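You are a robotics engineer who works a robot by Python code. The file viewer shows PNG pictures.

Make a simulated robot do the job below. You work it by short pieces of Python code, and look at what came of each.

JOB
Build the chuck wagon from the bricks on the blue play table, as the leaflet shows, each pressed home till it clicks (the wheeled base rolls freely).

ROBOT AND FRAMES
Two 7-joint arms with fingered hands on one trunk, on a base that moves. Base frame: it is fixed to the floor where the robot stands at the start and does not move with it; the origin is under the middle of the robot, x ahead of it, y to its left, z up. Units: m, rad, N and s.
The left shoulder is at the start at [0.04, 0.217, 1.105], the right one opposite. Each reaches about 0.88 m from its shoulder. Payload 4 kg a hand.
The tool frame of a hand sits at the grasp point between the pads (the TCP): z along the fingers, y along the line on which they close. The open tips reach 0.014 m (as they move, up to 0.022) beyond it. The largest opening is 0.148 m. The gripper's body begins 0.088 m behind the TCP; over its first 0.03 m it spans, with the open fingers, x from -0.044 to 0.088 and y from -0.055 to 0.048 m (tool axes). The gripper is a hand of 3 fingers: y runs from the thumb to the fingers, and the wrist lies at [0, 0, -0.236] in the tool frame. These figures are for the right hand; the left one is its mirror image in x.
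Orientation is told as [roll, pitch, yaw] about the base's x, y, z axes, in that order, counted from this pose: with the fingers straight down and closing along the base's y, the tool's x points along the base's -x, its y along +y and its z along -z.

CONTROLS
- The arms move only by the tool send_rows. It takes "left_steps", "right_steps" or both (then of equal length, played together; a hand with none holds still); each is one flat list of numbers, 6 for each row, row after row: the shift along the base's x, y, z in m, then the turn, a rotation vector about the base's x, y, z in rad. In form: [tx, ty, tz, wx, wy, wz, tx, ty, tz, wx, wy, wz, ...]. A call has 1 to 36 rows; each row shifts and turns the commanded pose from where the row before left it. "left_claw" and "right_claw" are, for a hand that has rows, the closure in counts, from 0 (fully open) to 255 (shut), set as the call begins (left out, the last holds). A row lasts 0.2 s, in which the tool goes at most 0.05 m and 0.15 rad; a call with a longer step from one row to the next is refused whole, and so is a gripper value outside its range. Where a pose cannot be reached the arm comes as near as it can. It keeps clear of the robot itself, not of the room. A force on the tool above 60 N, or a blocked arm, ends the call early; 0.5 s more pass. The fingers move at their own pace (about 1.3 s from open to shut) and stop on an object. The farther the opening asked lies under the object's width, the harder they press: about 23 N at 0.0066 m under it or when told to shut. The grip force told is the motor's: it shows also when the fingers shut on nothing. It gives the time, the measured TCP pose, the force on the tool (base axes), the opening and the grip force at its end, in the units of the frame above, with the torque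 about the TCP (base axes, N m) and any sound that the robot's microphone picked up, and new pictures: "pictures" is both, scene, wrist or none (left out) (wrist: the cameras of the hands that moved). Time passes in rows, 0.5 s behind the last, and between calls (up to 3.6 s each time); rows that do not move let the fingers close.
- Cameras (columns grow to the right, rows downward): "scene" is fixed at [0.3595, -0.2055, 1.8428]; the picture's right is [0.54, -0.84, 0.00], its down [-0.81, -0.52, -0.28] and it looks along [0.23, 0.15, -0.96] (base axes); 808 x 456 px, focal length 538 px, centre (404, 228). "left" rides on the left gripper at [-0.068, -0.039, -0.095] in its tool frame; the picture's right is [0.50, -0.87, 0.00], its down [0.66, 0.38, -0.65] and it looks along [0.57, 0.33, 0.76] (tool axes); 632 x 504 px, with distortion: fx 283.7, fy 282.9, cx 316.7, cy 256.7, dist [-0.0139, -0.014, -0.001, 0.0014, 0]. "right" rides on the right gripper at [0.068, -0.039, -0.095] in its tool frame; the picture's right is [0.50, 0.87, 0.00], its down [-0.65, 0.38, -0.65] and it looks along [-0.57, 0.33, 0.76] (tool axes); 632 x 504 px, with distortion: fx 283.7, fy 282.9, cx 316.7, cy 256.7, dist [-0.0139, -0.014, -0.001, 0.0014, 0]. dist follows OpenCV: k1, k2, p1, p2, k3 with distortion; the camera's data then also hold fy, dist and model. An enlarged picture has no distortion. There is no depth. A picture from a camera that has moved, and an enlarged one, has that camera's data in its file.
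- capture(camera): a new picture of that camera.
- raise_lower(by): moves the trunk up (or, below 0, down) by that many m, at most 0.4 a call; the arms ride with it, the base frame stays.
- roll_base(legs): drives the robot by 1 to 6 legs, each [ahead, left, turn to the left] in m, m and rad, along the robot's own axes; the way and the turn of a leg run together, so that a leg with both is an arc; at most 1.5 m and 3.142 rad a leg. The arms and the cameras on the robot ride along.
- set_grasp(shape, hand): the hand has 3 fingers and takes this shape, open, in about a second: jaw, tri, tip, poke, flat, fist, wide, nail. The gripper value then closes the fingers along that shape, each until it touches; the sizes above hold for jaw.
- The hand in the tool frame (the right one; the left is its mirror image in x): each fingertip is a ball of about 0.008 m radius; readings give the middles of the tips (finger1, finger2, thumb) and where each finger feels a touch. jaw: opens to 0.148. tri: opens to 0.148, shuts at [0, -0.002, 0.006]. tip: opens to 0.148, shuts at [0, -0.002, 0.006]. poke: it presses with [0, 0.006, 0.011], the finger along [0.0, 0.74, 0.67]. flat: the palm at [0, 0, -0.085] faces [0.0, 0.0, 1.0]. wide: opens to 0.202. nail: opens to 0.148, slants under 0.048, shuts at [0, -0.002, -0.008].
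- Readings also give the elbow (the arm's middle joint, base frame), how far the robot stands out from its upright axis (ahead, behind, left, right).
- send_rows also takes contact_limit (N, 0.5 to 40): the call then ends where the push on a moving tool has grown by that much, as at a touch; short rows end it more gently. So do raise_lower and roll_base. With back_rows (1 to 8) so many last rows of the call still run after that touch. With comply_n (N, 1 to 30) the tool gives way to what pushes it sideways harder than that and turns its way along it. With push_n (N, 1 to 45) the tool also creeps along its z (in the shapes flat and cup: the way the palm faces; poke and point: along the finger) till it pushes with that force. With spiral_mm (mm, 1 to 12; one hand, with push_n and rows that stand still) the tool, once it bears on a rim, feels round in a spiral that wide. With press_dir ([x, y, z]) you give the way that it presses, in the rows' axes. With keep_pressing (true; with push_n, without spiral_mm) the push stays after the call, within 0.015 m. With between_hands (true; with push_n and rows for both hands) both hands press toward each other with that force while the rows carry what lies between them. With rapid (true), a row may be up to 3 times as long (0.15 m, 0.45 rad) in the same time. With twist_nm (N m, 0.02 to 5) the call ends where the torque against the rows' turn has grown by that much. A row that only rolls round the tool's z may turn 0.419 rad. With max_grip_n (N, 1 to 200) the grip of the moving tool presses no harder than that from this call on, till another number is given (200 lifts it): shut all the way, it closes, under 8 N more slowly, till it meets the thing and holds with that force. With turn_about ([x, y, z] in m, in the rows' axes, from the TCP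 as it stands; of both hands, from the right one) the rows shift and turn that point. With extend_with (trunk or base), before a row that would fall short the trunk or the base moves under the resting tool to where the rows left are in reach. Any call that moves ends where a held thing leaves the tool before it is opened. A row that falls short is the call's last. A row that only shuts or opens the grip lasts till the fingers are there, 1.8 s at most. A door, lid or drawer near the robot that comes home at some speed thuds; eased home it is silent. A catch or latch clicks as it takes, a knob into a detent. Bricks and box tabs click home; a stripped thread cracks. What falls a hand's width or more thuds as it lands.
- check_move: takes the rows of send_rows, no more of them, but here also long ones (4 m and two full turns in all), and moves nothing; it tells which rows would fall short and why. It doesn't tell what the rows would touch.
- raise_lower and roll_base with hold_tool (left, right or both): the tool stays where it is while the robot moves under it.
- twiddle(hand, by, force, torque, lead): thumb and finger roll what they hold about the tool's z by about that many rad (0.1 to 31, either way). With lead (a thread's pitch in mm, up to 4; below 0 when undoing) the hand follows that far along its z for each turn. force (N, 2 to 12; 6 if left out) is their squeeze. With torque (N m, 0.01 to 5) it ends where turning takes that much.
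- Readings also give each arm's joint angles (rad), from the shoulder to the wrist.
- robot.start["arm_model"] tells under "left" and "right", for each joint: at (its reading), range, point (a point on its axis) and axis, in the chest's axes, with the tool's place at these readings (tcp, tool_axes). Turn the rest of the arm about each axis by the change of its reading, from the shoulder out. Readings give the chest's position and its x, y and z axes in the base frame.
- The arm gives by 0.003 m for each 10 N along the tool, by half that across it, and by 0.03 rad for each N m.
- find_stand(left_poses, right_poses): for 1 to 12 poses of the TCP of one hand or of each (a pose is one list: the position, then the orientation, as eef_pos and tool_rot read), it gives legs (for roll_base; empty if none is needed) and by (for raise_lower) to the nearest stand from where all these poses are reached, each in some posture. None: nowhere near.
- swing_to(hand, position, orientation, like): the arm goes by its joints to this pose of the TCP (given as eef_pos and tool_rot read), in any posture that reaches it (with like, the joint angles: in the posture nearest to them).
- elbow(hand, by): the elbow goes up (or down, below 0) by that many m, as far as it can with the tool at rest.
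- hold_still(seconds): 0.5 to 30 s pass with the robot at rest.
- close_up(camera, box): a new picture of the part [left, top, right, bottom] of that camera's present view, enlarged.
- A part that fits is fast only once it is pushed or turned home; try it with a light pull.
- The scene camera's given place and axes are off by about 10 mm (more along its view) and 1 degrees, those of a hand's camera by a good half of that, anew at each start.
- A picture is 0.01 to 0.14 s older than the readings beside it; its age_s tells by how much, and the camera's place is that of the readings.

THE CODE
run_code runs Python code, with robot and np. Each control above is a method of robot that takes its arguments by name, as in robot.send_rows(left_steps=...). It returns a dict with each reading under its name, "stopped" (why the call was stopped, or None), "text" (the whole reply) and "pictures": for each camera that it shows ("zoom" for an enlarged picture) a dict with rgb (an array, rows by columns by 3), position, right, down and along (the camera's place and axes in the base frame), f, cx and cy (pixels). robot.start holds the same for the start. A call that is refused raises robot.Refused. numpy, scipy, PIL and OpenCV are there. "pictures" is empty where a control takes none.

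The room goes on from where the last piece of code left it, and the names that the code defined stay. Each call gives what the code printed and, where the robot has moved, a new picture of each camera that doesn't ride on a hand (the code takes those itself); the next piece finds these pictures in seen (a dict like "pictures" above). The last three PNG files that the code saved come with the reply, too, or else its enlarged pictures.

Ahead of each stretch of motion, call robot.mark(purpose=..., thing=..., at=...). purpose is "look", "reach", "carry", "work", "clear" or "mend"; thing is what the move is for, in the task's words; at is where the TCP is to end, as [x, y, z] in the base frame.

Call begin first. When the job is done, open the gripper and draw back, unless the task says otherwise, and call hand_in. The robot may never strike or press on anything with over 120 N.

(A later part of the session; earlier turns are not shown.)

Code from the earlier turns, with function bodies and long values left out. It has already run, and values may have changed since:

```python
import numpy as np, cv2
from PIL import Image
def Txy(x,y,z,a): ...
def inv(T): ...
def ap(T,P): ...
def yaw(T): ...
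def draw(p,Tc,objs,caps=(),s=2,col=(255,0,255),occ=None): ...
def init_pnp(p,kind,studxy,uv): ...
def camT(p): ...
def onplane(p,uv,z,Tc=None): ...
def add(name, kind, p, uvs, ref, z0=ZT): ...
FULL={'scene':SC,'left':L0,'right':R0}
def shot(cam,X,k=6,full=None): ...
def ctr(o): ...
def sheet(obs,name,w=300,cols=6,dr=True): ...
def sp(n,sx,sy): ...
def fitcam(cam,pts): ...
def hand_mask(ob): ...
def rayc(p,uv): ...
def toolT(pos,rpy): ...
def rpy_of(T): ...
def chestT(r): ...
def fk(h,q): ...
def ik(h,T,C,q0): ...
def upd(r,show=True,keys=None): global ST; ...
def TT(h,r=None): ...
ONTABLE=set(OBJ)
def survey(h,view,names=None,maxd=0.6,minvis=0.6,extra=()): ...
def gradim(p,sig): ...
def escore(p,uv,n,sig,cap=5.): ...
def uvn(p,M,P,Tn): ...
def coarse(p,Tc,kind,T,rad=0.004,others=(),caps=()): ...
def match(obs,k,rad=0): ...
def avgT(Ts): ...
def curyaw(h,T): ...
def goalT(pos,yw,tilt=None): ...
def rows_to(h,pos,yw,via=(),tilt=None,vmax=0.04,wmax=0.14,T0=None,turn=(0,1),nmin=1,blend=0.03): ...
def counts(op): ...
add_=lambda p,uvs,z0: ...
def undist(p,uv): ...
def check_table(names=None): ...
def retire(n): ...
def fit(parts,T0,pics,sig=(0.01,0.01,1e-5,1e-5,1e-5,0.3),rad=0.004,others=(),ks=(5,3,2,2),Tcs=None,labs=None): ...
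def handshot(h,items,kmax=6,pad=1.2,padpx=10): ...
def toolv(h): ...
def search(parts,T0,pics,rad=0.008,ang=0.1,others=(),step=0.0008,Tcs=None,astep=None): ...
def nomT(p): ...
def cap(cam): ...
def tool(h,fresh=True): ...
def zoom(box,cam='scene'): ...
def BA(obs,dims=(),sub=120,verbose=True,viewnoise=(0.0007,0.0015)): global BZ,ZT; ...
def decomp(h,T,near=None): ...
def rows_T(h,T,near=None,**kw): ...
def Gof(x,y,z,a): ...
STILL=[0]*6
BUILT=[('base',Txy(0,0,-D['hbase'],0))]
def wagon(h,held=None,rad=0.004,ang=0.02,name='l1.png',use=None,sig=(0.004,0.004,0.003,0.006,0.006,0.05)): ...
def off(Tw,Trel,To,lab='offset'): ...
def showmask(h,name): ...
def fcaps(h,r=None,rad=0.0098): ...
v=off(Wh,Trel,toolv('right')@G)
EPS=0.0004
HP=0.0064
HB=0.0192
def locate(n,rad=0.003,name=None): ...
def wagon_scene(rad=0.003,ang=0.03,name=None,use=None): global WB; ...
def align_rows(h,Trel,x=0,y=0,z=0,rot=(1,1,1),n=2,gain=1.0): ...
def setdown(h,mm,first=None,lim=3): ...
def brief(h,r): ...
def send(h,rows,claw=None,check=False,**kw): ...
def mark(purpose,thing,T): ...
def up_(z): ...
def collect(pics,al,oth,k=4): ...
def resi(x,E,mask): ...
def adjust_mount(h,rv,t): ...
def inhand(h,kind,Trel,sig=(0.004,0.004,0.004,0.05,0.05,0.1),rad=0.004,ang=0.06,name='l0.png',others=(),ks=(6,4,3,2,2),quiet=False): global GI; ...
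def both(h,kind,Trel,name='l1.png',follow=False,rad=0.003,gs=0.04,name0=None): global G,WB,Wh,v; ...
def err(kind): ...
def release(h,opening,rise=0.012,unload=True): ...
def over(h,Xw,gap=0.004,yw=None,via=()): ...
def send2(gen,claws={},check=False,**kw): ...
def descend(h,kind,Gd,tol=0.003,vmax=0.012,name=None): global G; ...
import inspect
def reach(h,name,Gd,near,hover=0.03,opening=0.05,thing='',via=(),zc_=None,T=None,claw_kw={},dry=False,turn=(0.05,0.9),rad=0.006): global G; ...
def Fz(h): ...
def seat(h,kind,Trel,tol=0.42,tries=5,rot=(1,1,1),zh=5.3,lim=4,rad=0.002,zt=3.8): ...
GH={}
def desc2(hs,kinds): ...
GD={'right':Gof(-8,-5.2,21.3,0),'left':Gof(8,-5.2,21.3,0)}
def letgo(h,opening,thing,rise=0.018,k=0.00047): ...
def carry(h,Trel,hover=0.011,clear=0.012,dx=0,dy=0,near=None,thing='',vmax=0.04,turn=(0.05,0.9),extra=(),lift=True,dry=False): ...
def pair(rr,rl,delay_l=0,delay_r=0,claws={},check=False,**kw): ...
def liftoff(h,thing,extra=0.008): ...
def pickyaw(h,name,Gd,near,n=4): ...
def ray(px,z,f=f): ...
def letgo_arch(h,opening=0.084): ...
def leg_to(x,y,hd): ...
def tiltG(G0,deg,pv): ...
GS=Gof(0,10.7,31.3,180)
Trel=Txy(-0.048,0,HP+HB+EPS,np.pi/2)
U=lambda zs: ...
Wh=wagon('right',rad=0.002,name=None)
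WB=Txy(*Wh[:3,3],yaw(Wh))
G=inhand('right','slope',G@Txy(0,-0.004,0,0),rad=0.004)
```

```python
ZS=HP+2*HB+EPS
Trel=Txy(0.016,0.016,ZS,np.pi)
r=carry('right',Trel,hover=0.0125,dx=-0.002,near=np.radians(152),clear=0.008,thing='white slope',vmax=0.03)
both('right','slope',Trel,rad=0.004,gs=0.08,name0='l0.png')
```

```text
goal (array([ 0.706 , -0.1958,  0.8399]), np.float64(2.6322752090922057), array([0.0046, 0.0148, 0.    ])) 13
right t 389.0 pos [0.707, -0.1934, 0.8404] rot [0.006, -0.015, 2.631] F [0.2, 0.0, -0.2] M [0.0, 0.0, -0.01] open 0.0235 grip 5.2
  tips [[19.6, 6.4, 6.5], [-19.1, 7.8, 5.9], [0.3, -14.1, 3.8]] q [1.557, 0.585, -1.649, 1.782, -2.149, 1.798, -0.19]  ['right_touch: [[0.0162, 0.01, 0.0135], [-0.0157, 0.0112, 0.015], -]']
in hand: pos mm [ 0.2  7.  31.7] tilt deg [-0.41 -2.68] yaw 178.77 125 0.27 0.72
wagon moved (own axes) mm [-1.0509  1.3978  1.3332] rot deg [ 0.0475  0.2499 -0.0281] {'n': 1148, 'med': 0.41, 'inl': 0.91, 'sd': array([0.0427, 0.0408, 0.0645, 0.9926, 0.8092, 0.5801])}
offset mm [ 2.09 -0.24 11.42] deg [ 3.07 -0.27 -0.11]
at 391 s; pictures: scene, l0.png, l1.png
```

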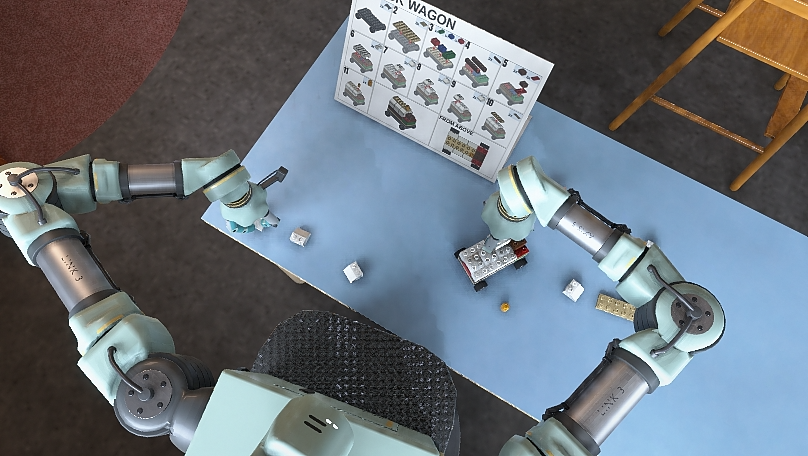

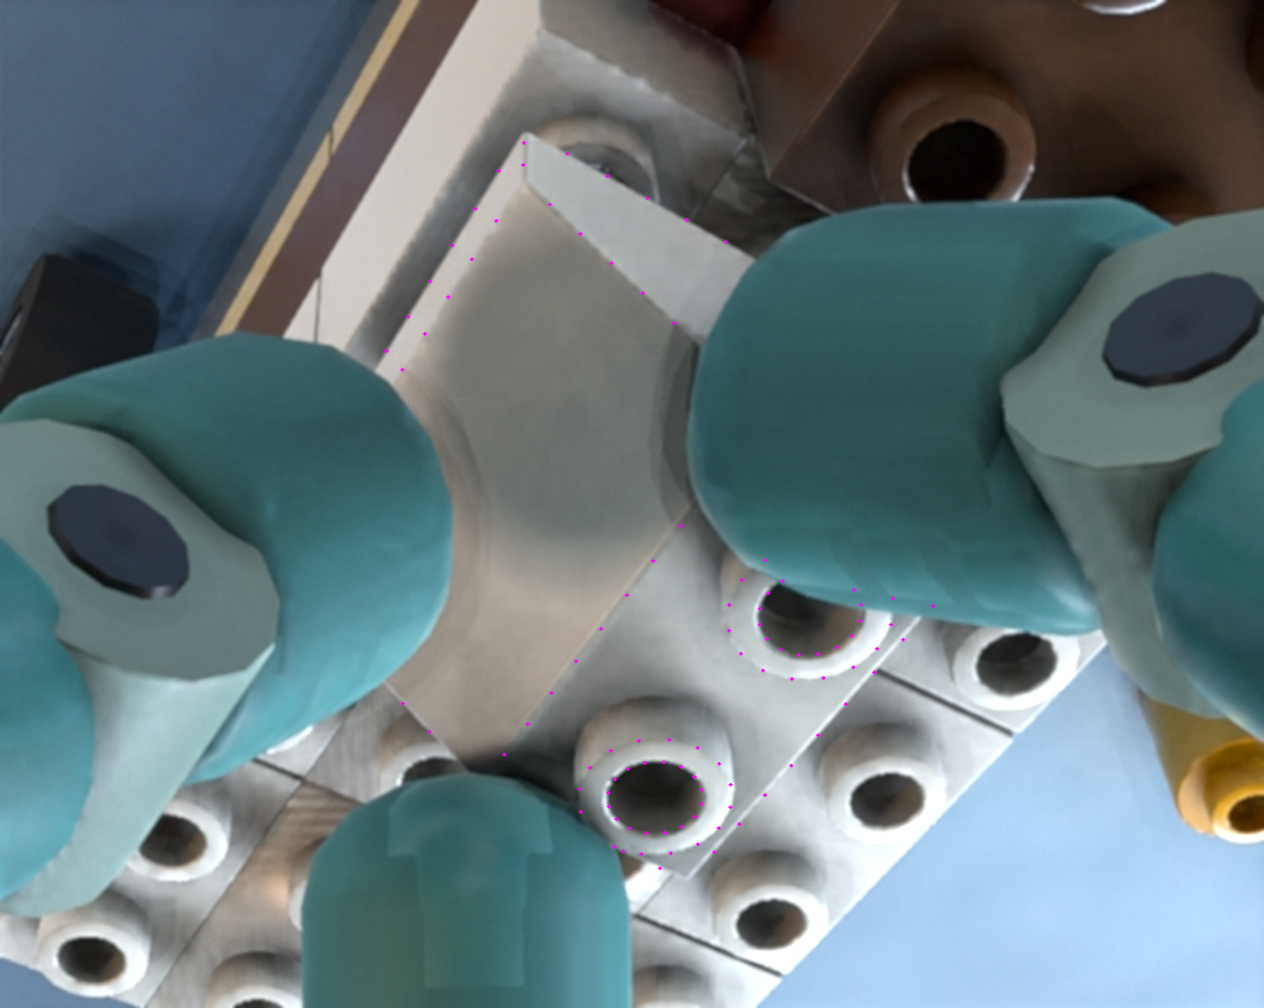

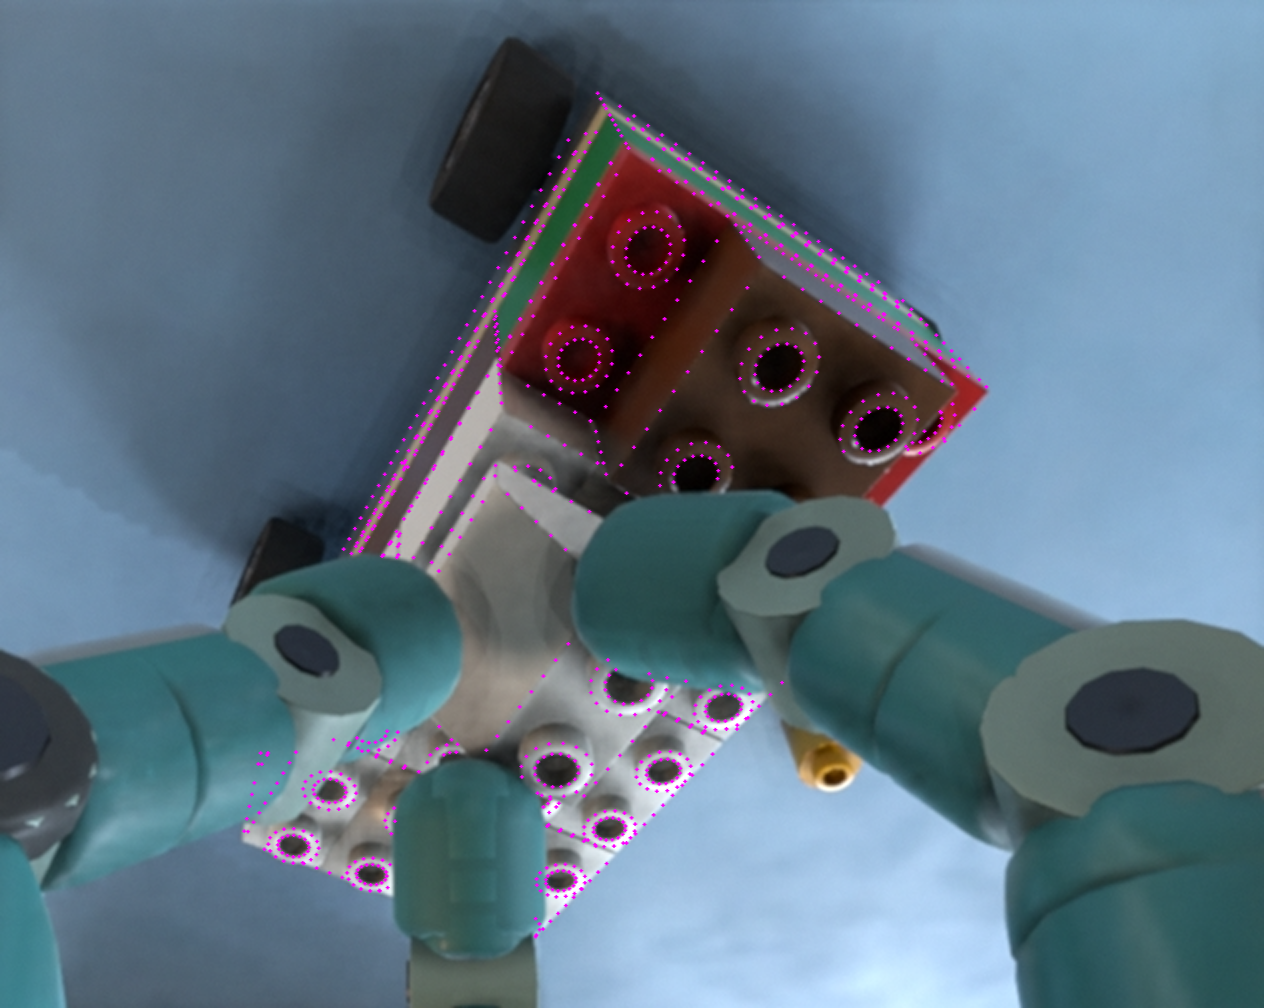

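```python
import inspect
cap('scene');cap('right');cap('left')
Image.fromarray(FULL['scene']['rgb']).save('a.png')
Image.fromarray(FULL['right']['rgb']).save('b.png')
both('right','slope',Trel,rad=0.002,gs=0.08,name='c.png')
print(v, G, Fz('right'))
print(BUILT)
```

```text
in hand: pos mm [ 0.2  7.1 31.7] tilt deg [-0.3  -2.69] yaw 178.87 122 0.31 0.79
wagon moved (own axes) mm [ 0.1176 -0.0844  0.0294] rot deg [ 0.0222  0.2262 -0.0065] {'n': 1155, 'med': 0.41, 'inl': 0.9, 'sd': array([0.0421, 0.04  , 0.0629, 0.969 , 0.7918, 0.5703])}
offset mm [ 2.17 -0.2  11.34] deg [ 3.05 -0.39 -0.2 ]
[ 2.1711 -0.2009 11.3408  3.0452 -0.394  -0.2012] [[-0.9998  0.0195 -0.0052  0.0002]
 [ 0.0197  0.9987 -0.0469  0.0071]
 [ 0.0043 -0.047  -0.9989  0.0317]
 [ 0.      0.      0.      1.    ]] -0.2
[('base', array([[ 1.    , -0.    ,  0.    ,  0.    ],
       [ 0.    ,  1.    ,  0.    ,  0.    ],
       [ 0.    ,  0.    ,  1.    , -0.0099],
       [ 0.    ,  0.    ,  0.    ,  1.    ]])), ('p44', array([[ 1.    , -0.    ,  0.    ,  0.032 ],
       [ 0.    ,  1.    ,  0.    ,  0.    ],
       [ 0.    ,  0.    ,  1.    ,  0.0004],
       [ 0.    ,  0.    ,  0.    ,  1.    ]])), ('p44', array([[ 1.    , -0.    ,  0.    , -0.032 ],
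       [ 0.    ,  1.    ,  0.    ,  0.    ],
       [ 0.    ,  0.    ,  1.    ,  0.0004],
       [ 0.    ,  0.    ,  0.    ,  1.    ]])), ('b24', array([[ 0.    ,  1.    ,  0.    ,  0.048 ],
       [-1.    ,  0.    ,  0.    ,  0.    ],
       [ 0.    ,  0.    ,  1.    ,  0.0068],
       [ 0.    ,  0.    ,  0.    ,  1.    ]])), ('b22', array([[ 0.    , -1.    ,  0.    ,  0.    ],
       [ 1.    ,  0.    ,  0.    ,  0.    ],
       [ 0.    ,  0.    ,  1.    ,  0.0068],
       [ 0.    ,  0.    ,  0.    ,  1.    ]])), ('b22', array([[-1.    , -0.    ,  0.    , -0.048 ],
       [ 0.    , -1.    ,  0.    ,  0.    ],
       [ 0.    ,  0.    ,  1.    ,  0.0068],
       [ 0.    ,  0.    ,  0.    ,  1.    ]])), ('b16', array([[-1.    , -0.    ,  0.    , -0.016 ],
       [ 0.    , -1.    ,  0.    ,  0.024 ],
       [ 0.    ,  0.    ,  1.    ,  0.0068],
       [ 0.    ,  0.    ,  0.    ,  1.    ]])), ('b16', array([[ 1.    , -0.    ,  0.    , -0.016 ],
       [ 0.    ,  1.    ,  0.    , -0.024 ],
       [ 0.    ,  0.    ,  1.    ,  0.0068],
       [ 0.    ,  0.    ,  0.    ,  1.    ]])), ('p24', array([[ 0.   ,  1.   ,  0.   ,  0.048],
       [-1.   ,  0.   ,  0.   ,  0.   ],
       [ 0.   ,  0.   ,  1.   ,  0.026],
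       [ 0.   ,  0.   ,  0.   ,  1.   ]])), ('b22', array([[ 1.    , -0.    ,  0.    ,  0.048 ],
       [ 0.    ,  1.    ,  0.    ,  0.    ],
       [ 0.    ,  0.    ,  1.    ,  0.0324],
       [ 0.    ,  0.    ,  0.    ,  1.    ]])), ('arch', array([[ 0.   , -1.   ,  0.   ,  0.016],
       [ 1.   ,  0.   ,  0.   ,  0.   ],
       [ 0.   ,  0.   ,  1.   ,  0.026],
       [ 0.   ,  0.   ,  0.   ,  1.   ]])), ('arch', array([[ 0.   , -1.   ,  0.   , -0.016],
       [ 1.   ,  0.   ,  0.   ,  0.   ],
       [ 0.   ,  0.   ,  1.   ,  0.026],
       [ 0.   ,  0.   ,  0.   ,  1.   ]])), ('arch', array([[ 0.   , -1.   ,  0.   , -0.048],
       [ 1.   ,  0.   ,  0.   ,  0.   ],
       [ 0.   ,  0.   ,  1.   ,  0.026],
       [ 0.   ,  0.   ,  0.   ,  1.   ]]))]
at 395 s; pictures: a.png, b.png, c.png
```

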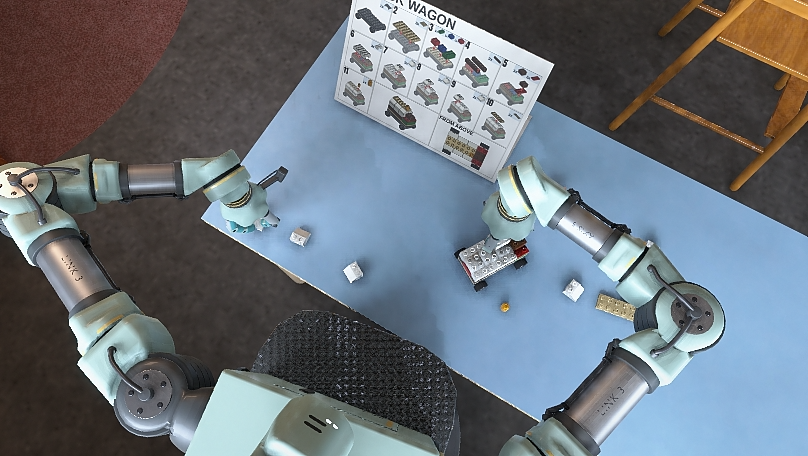

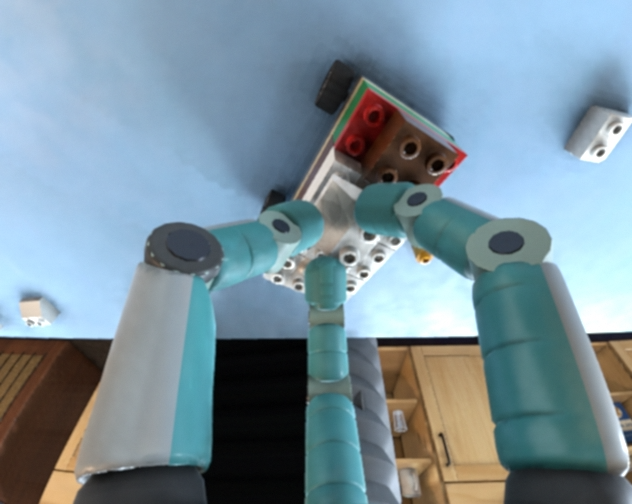

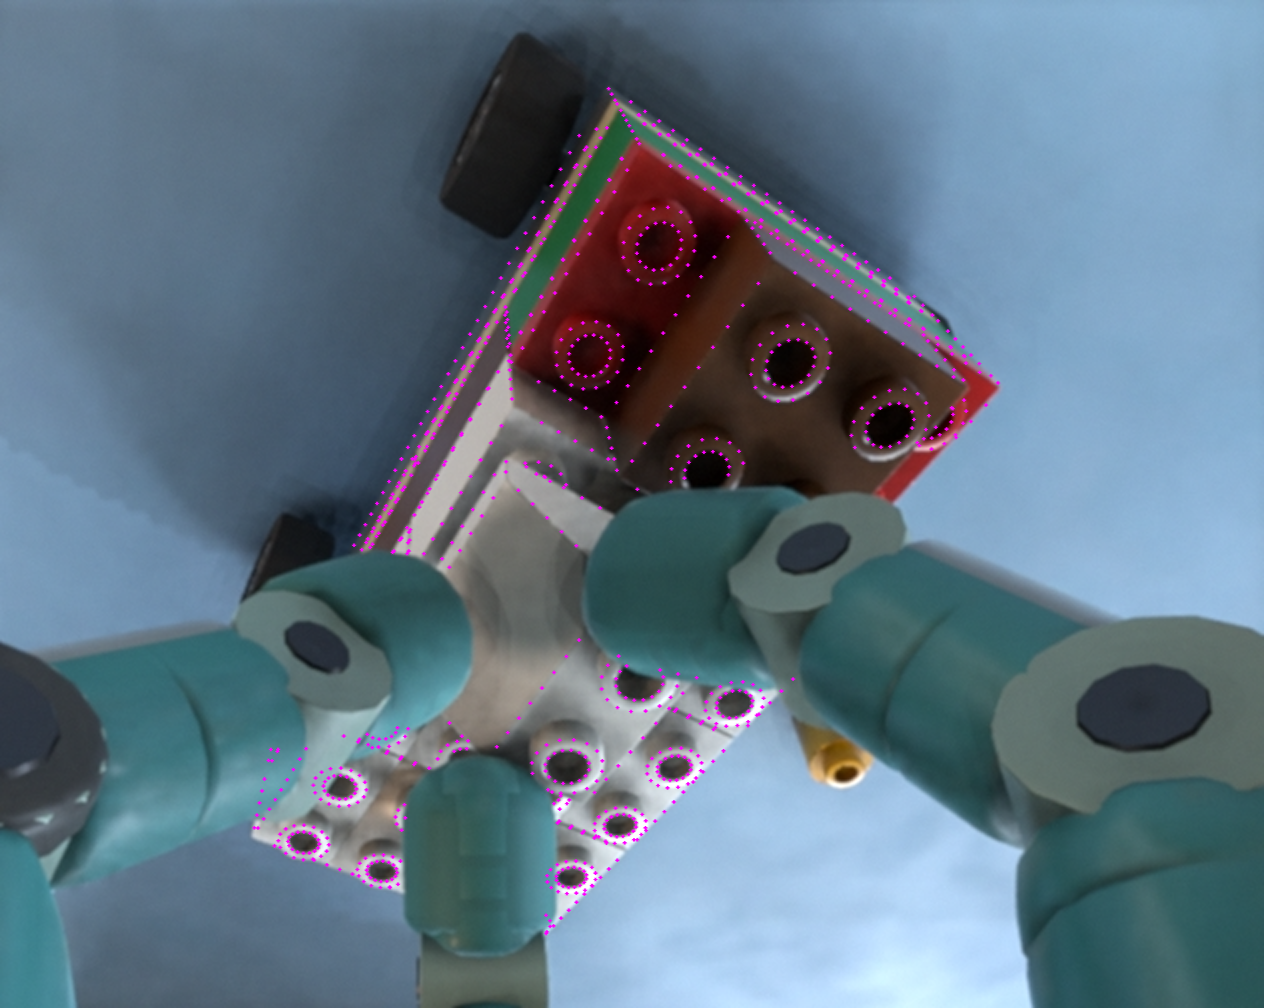

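```python
h='right'
mark('carry','white slope',Wh@Trel@inv(G))
r=send(h,align_rows(h,Trel,0,0,5.4,rot=(0.85,0.7,1),n=3))
both(h,'slope',Trel,rad=0.002,gs=0.08,name='l1.png',name0='l0.png')
```

```text
right t 396.2 pos [0.7079, -0.1957, 0.8339] rot [-0.042, -0.008, 2.633] F [0.9, 0.1, -0.6] M [0.0, 0.0, 0.01] open 0.0235 grip 4.8
  tips [[19.6, 6.4, 6.5], [-19.1, 7.8, 5.9], [0.3, -14.1, 3.8]] q [1.531, 0.621, -1.632, 1.824, -2.175, 1.749, -0.161]  ['right_touch: [[0.0155, 0.01, 0.0146], [-0.016, 0.011, 0.015], -]']
in hand: pos mm [ 0.2  7.1 31.8] tilt deg [-0.5  -2.66] yaw 178.9 123 0.51 0.76
wagon moved (own axes) mm [ 0.3283 -0.144  -0.0032] rot deg [-0.0105  0.23    0.0922] {'n': 1143, 'med': 0.41, 'inl': 0.89, 'sd': array([0.0417, 0.0405, 0.0602, 0.991 , 0.8368, 0.567 ])}
offset mm [-0.    0.16  4.87] deg [ 0.25  0.26 -0.23]
at 398 s; pictures: scene, l0.png, l1.png
```

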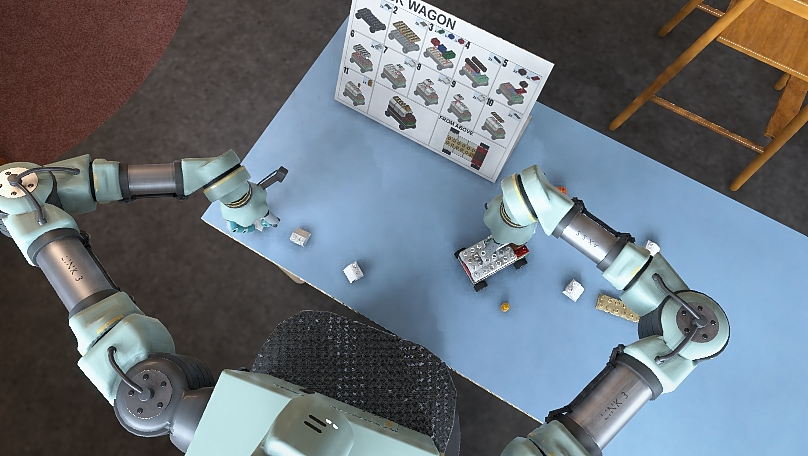

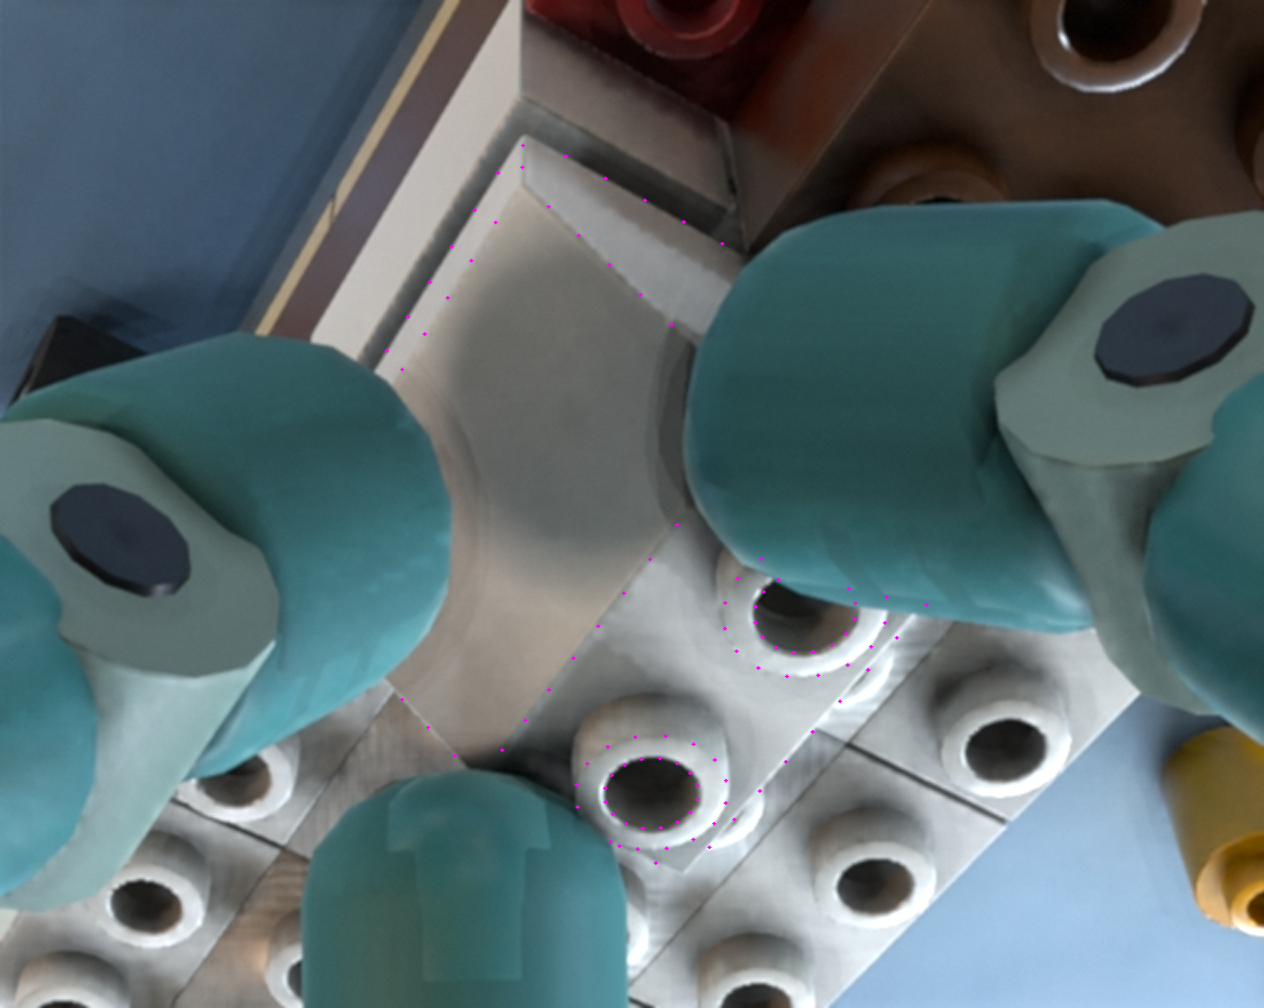

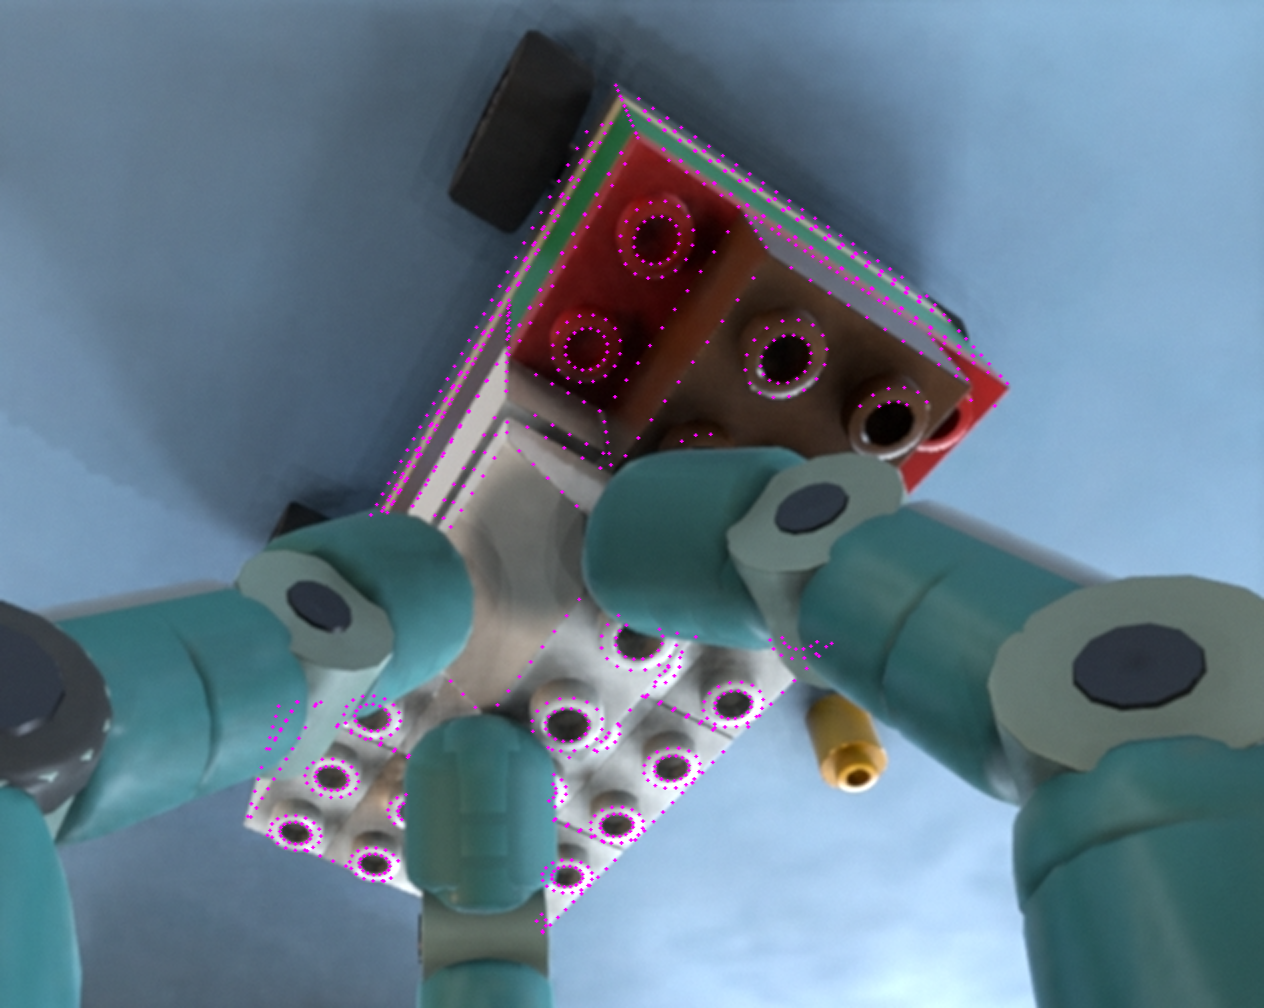

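```python
r=send(h,align_rows(h,Trel,0,0,2.6,rot=(0,0,0),n=3,gain=0.3),contact_limit=4)
both(h,'slope',Trel,rad=0.002,gs=0.08,name='l1.png',name0='l0.png')
```

```text
right t 401.1 pos [0.7068, -0.1966, 0.8318] rot [-0.044, -0.008, 2.631] F [0.1, -1.0, 1.9] M [0.0, 0.03, 0.0] open 0.0234 grip 5.3
  tips [[19.6, 6.4, 6.5], [-19.1, 7.8, 5.9], [0.3, -14.1, 3.8]] q [1.527, 0.62, -1.632, 1.822, -2.176, 1.747, -0.159]  ['right_touch: [[0.0162, 0.0102, 0.0143], [-0.0155, 0.0113, 0.0147], -]']
in hand: pos mm [ 0.3  7.  31.8] tilt deg [-0.71 -2.79] yaw 178.69 123 0.33 0.76
wagon moved (own axes) mm [-1.0724 -1.3506  0.0982] rot deg [ 0.0863  0.2251 -0.0384] {'n': 1136, 'med': 0.4, 'inl': 0.9, 'sd': array([0.0417, 0.0407, 0.0595, 0.9942, 0.8407, 0.5554])}
offset mm [-0.36 -0.23  3.52] deg [ 0.38  0.46 -0.06]
at 403 s; pictures: scene, l0.png, l1.png
```

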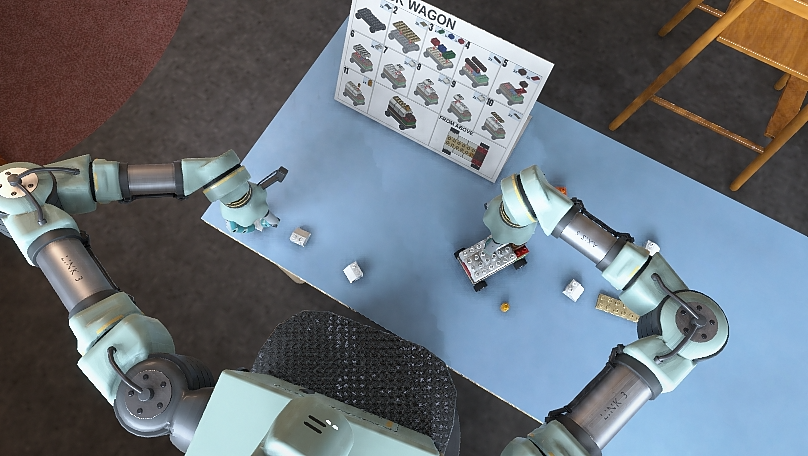

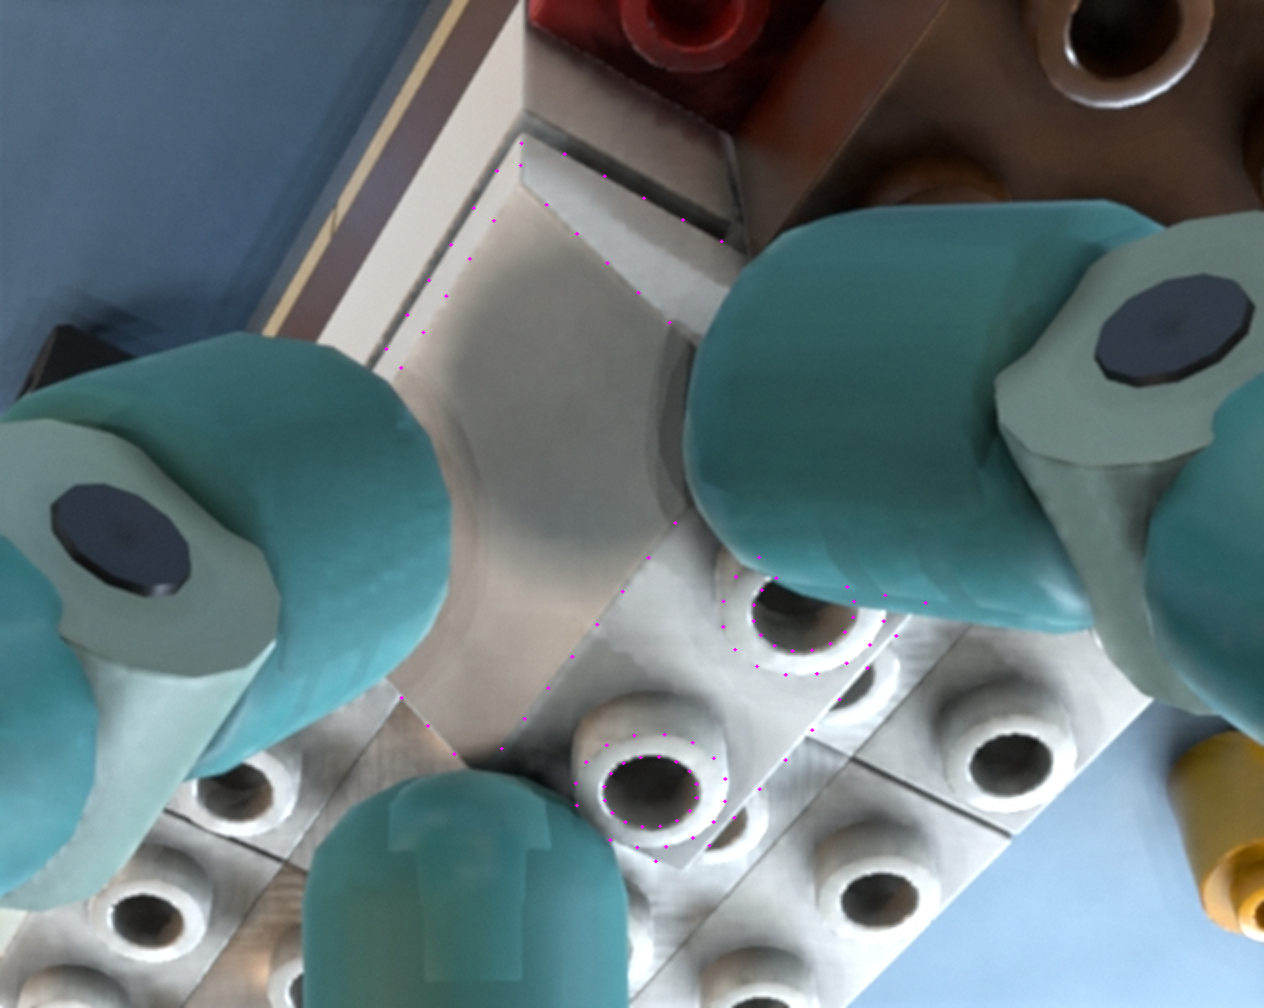

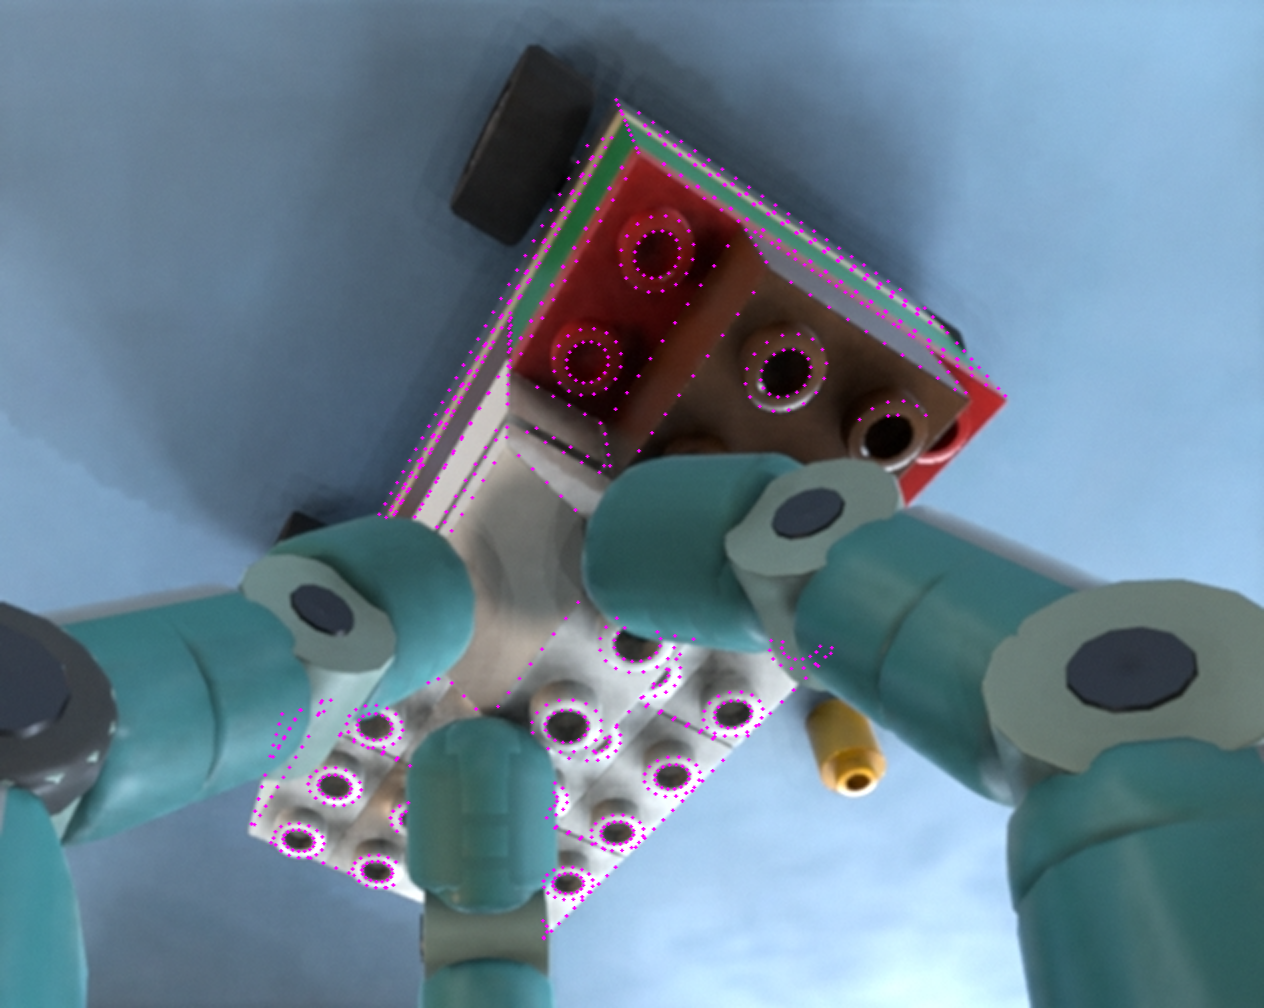

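```python
Tp=toolv(h)@G
mark('clear','white slope',toolv(h)[:3,3]+up_(0.011))
r=send(h,U([0.7,3.3,7]),claw=counts(0.033))
G=inv(toolv(h))@Tp
both(h,'slope',Trel,rad=0.004,gs=0.08,name='l1.png',name0='l0.png')
```

```text
right t 405.0 pos [0.7093, -0.1965, 0.8419] rot [-0.044, -0.008, 2.633] F [0.4, -0.2, -0.7] M [-0.02, 0.0, 0.02] open 0.0339 grip 0.0
  tips [[21.6, 12.5, 5.7], [-22.7, 12.0, 5.6], [-0.1, -24.4, 6.2]] q [1.548, 0.625, -1.627, 1.827, -2.164, 1.761, -0.168]  []
in hand: pos mm [-0.3  7.  41. ] tilt deg [-0.17  1.67] yaw 178.63 139 0.3 0.88
wagon moved (own axes) mm [ 0.9889  1.5018 -0.2555] rot deg [0.0694 0.2458 0.0448] {'n': 1382, 'med': 0.4, 'inl': 0.9, 'sd': array([0.0377, 0.0358, 0.0553, 0.8632, 0.7419, 0.4749])}
offset mm [-0.24 -0.25  4.11] deg [-4.11  0.02  0.07]
at 407 s; pictures: scene, l0.png, l1.png
```

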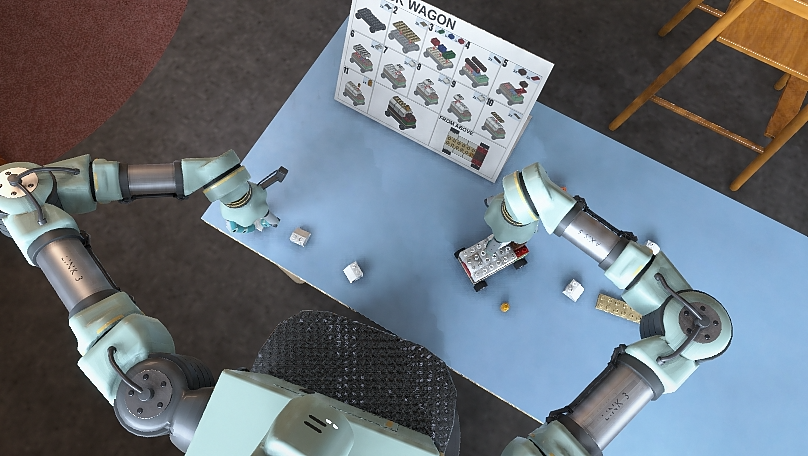

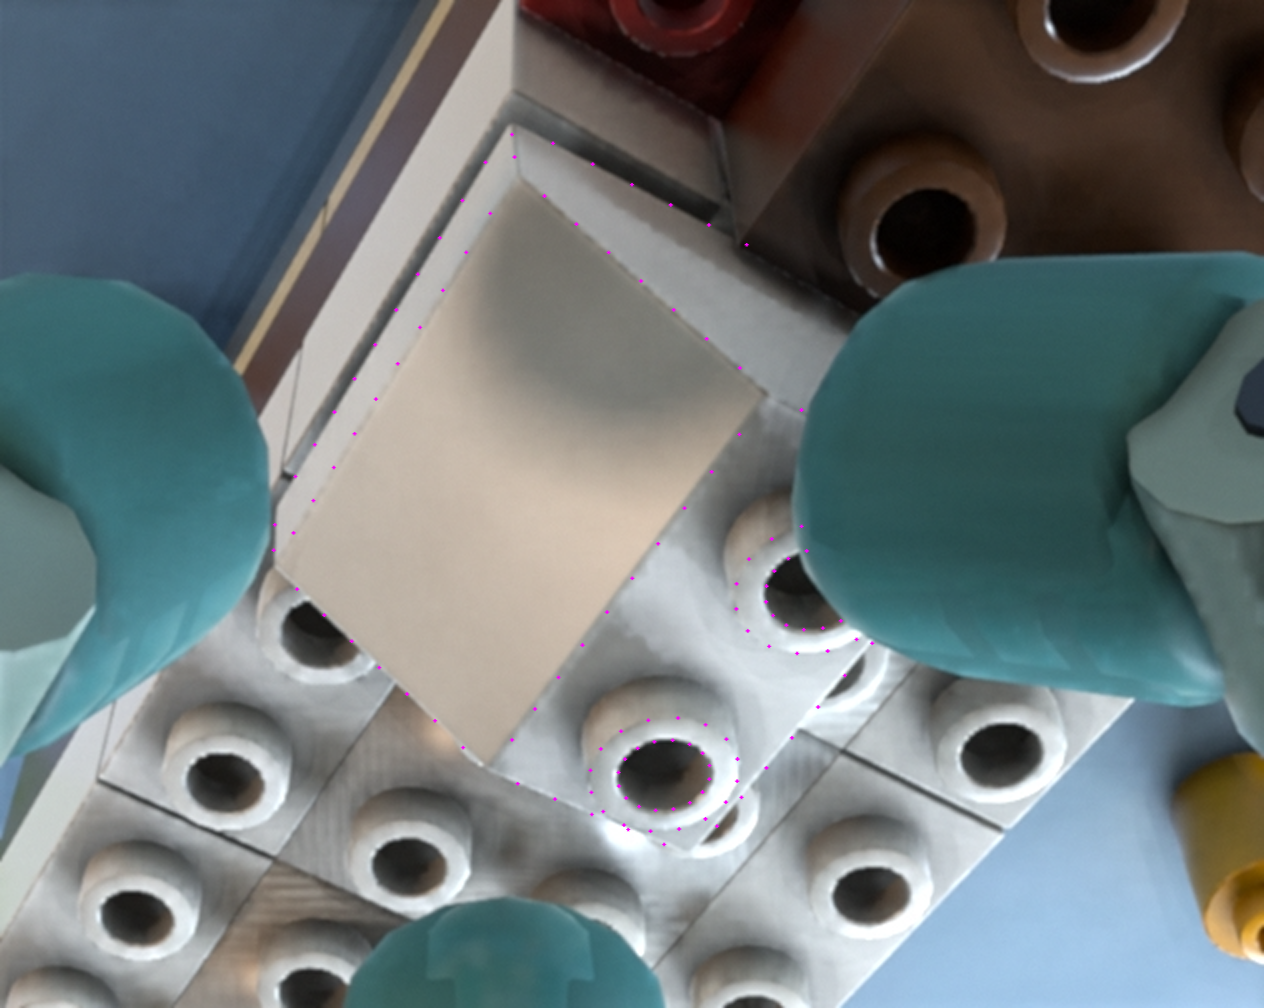

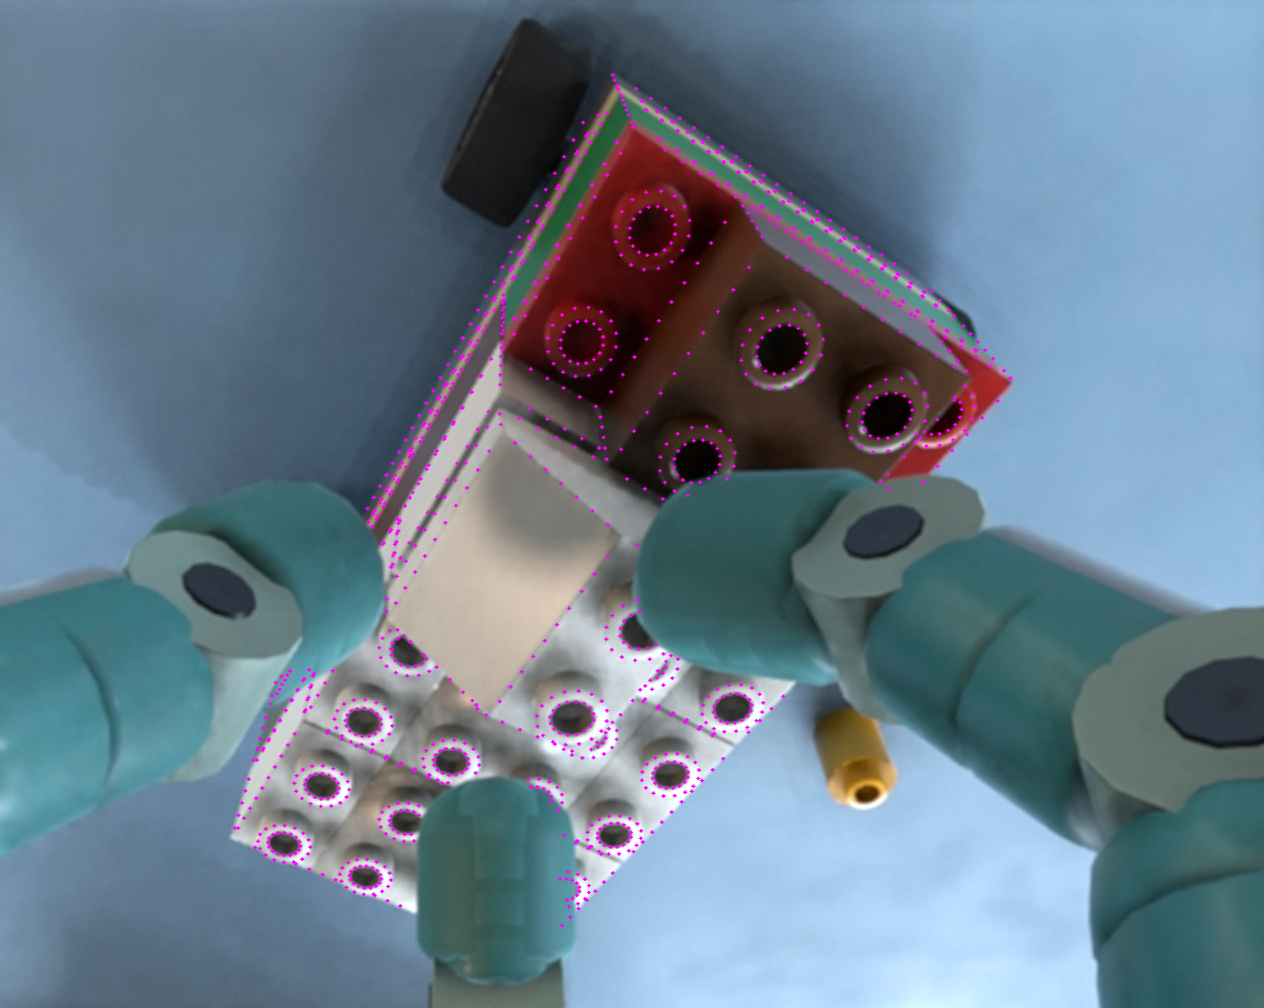

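```python
Tp=toolv(h)@G
p=shot('right',ap(Tp,[0,-0.008,0.004]),6)
Image.fromarray(p['rgb']).resize((1264,1008),Image.LANCZOS).save('a.png')
for gs in (0.2,0.02):
    G0=inv(toolv(h))@Wh@Trel@Txy(0,0,0.0035,0)
    G1=inhand(h,'slope',G0,name='b.png' if gs>0.1 else 'c.png',rad=0,sig=(0.004,0.004,0.004,gs,gs,0.1),ks=(10,6,4,3,2,2),others=[(k,WB@T) for k,T in BUILT[-8:]])
    off(Wh,Trel,toolv(h)@G1)
```

```text
in hand: pos mm [-0.2  7.  40.9] tilt deg [-0.22  1.68] yaw 178.62 135 0.3 0.83
offset mm [-0.29 -0.26  4.16] deg [-4.11  0.07  0.08]
in hand: pos mm [-0.2  7.1 40.7] tilt deg [0.06 0.87] yaw 178.34 131 0.46 0.74
offset mm [-0.35 -0.2   4.35] deg [-3.31 -0.22  0.36]
at 411 s; pictures: a.png, b.png, c.png
```

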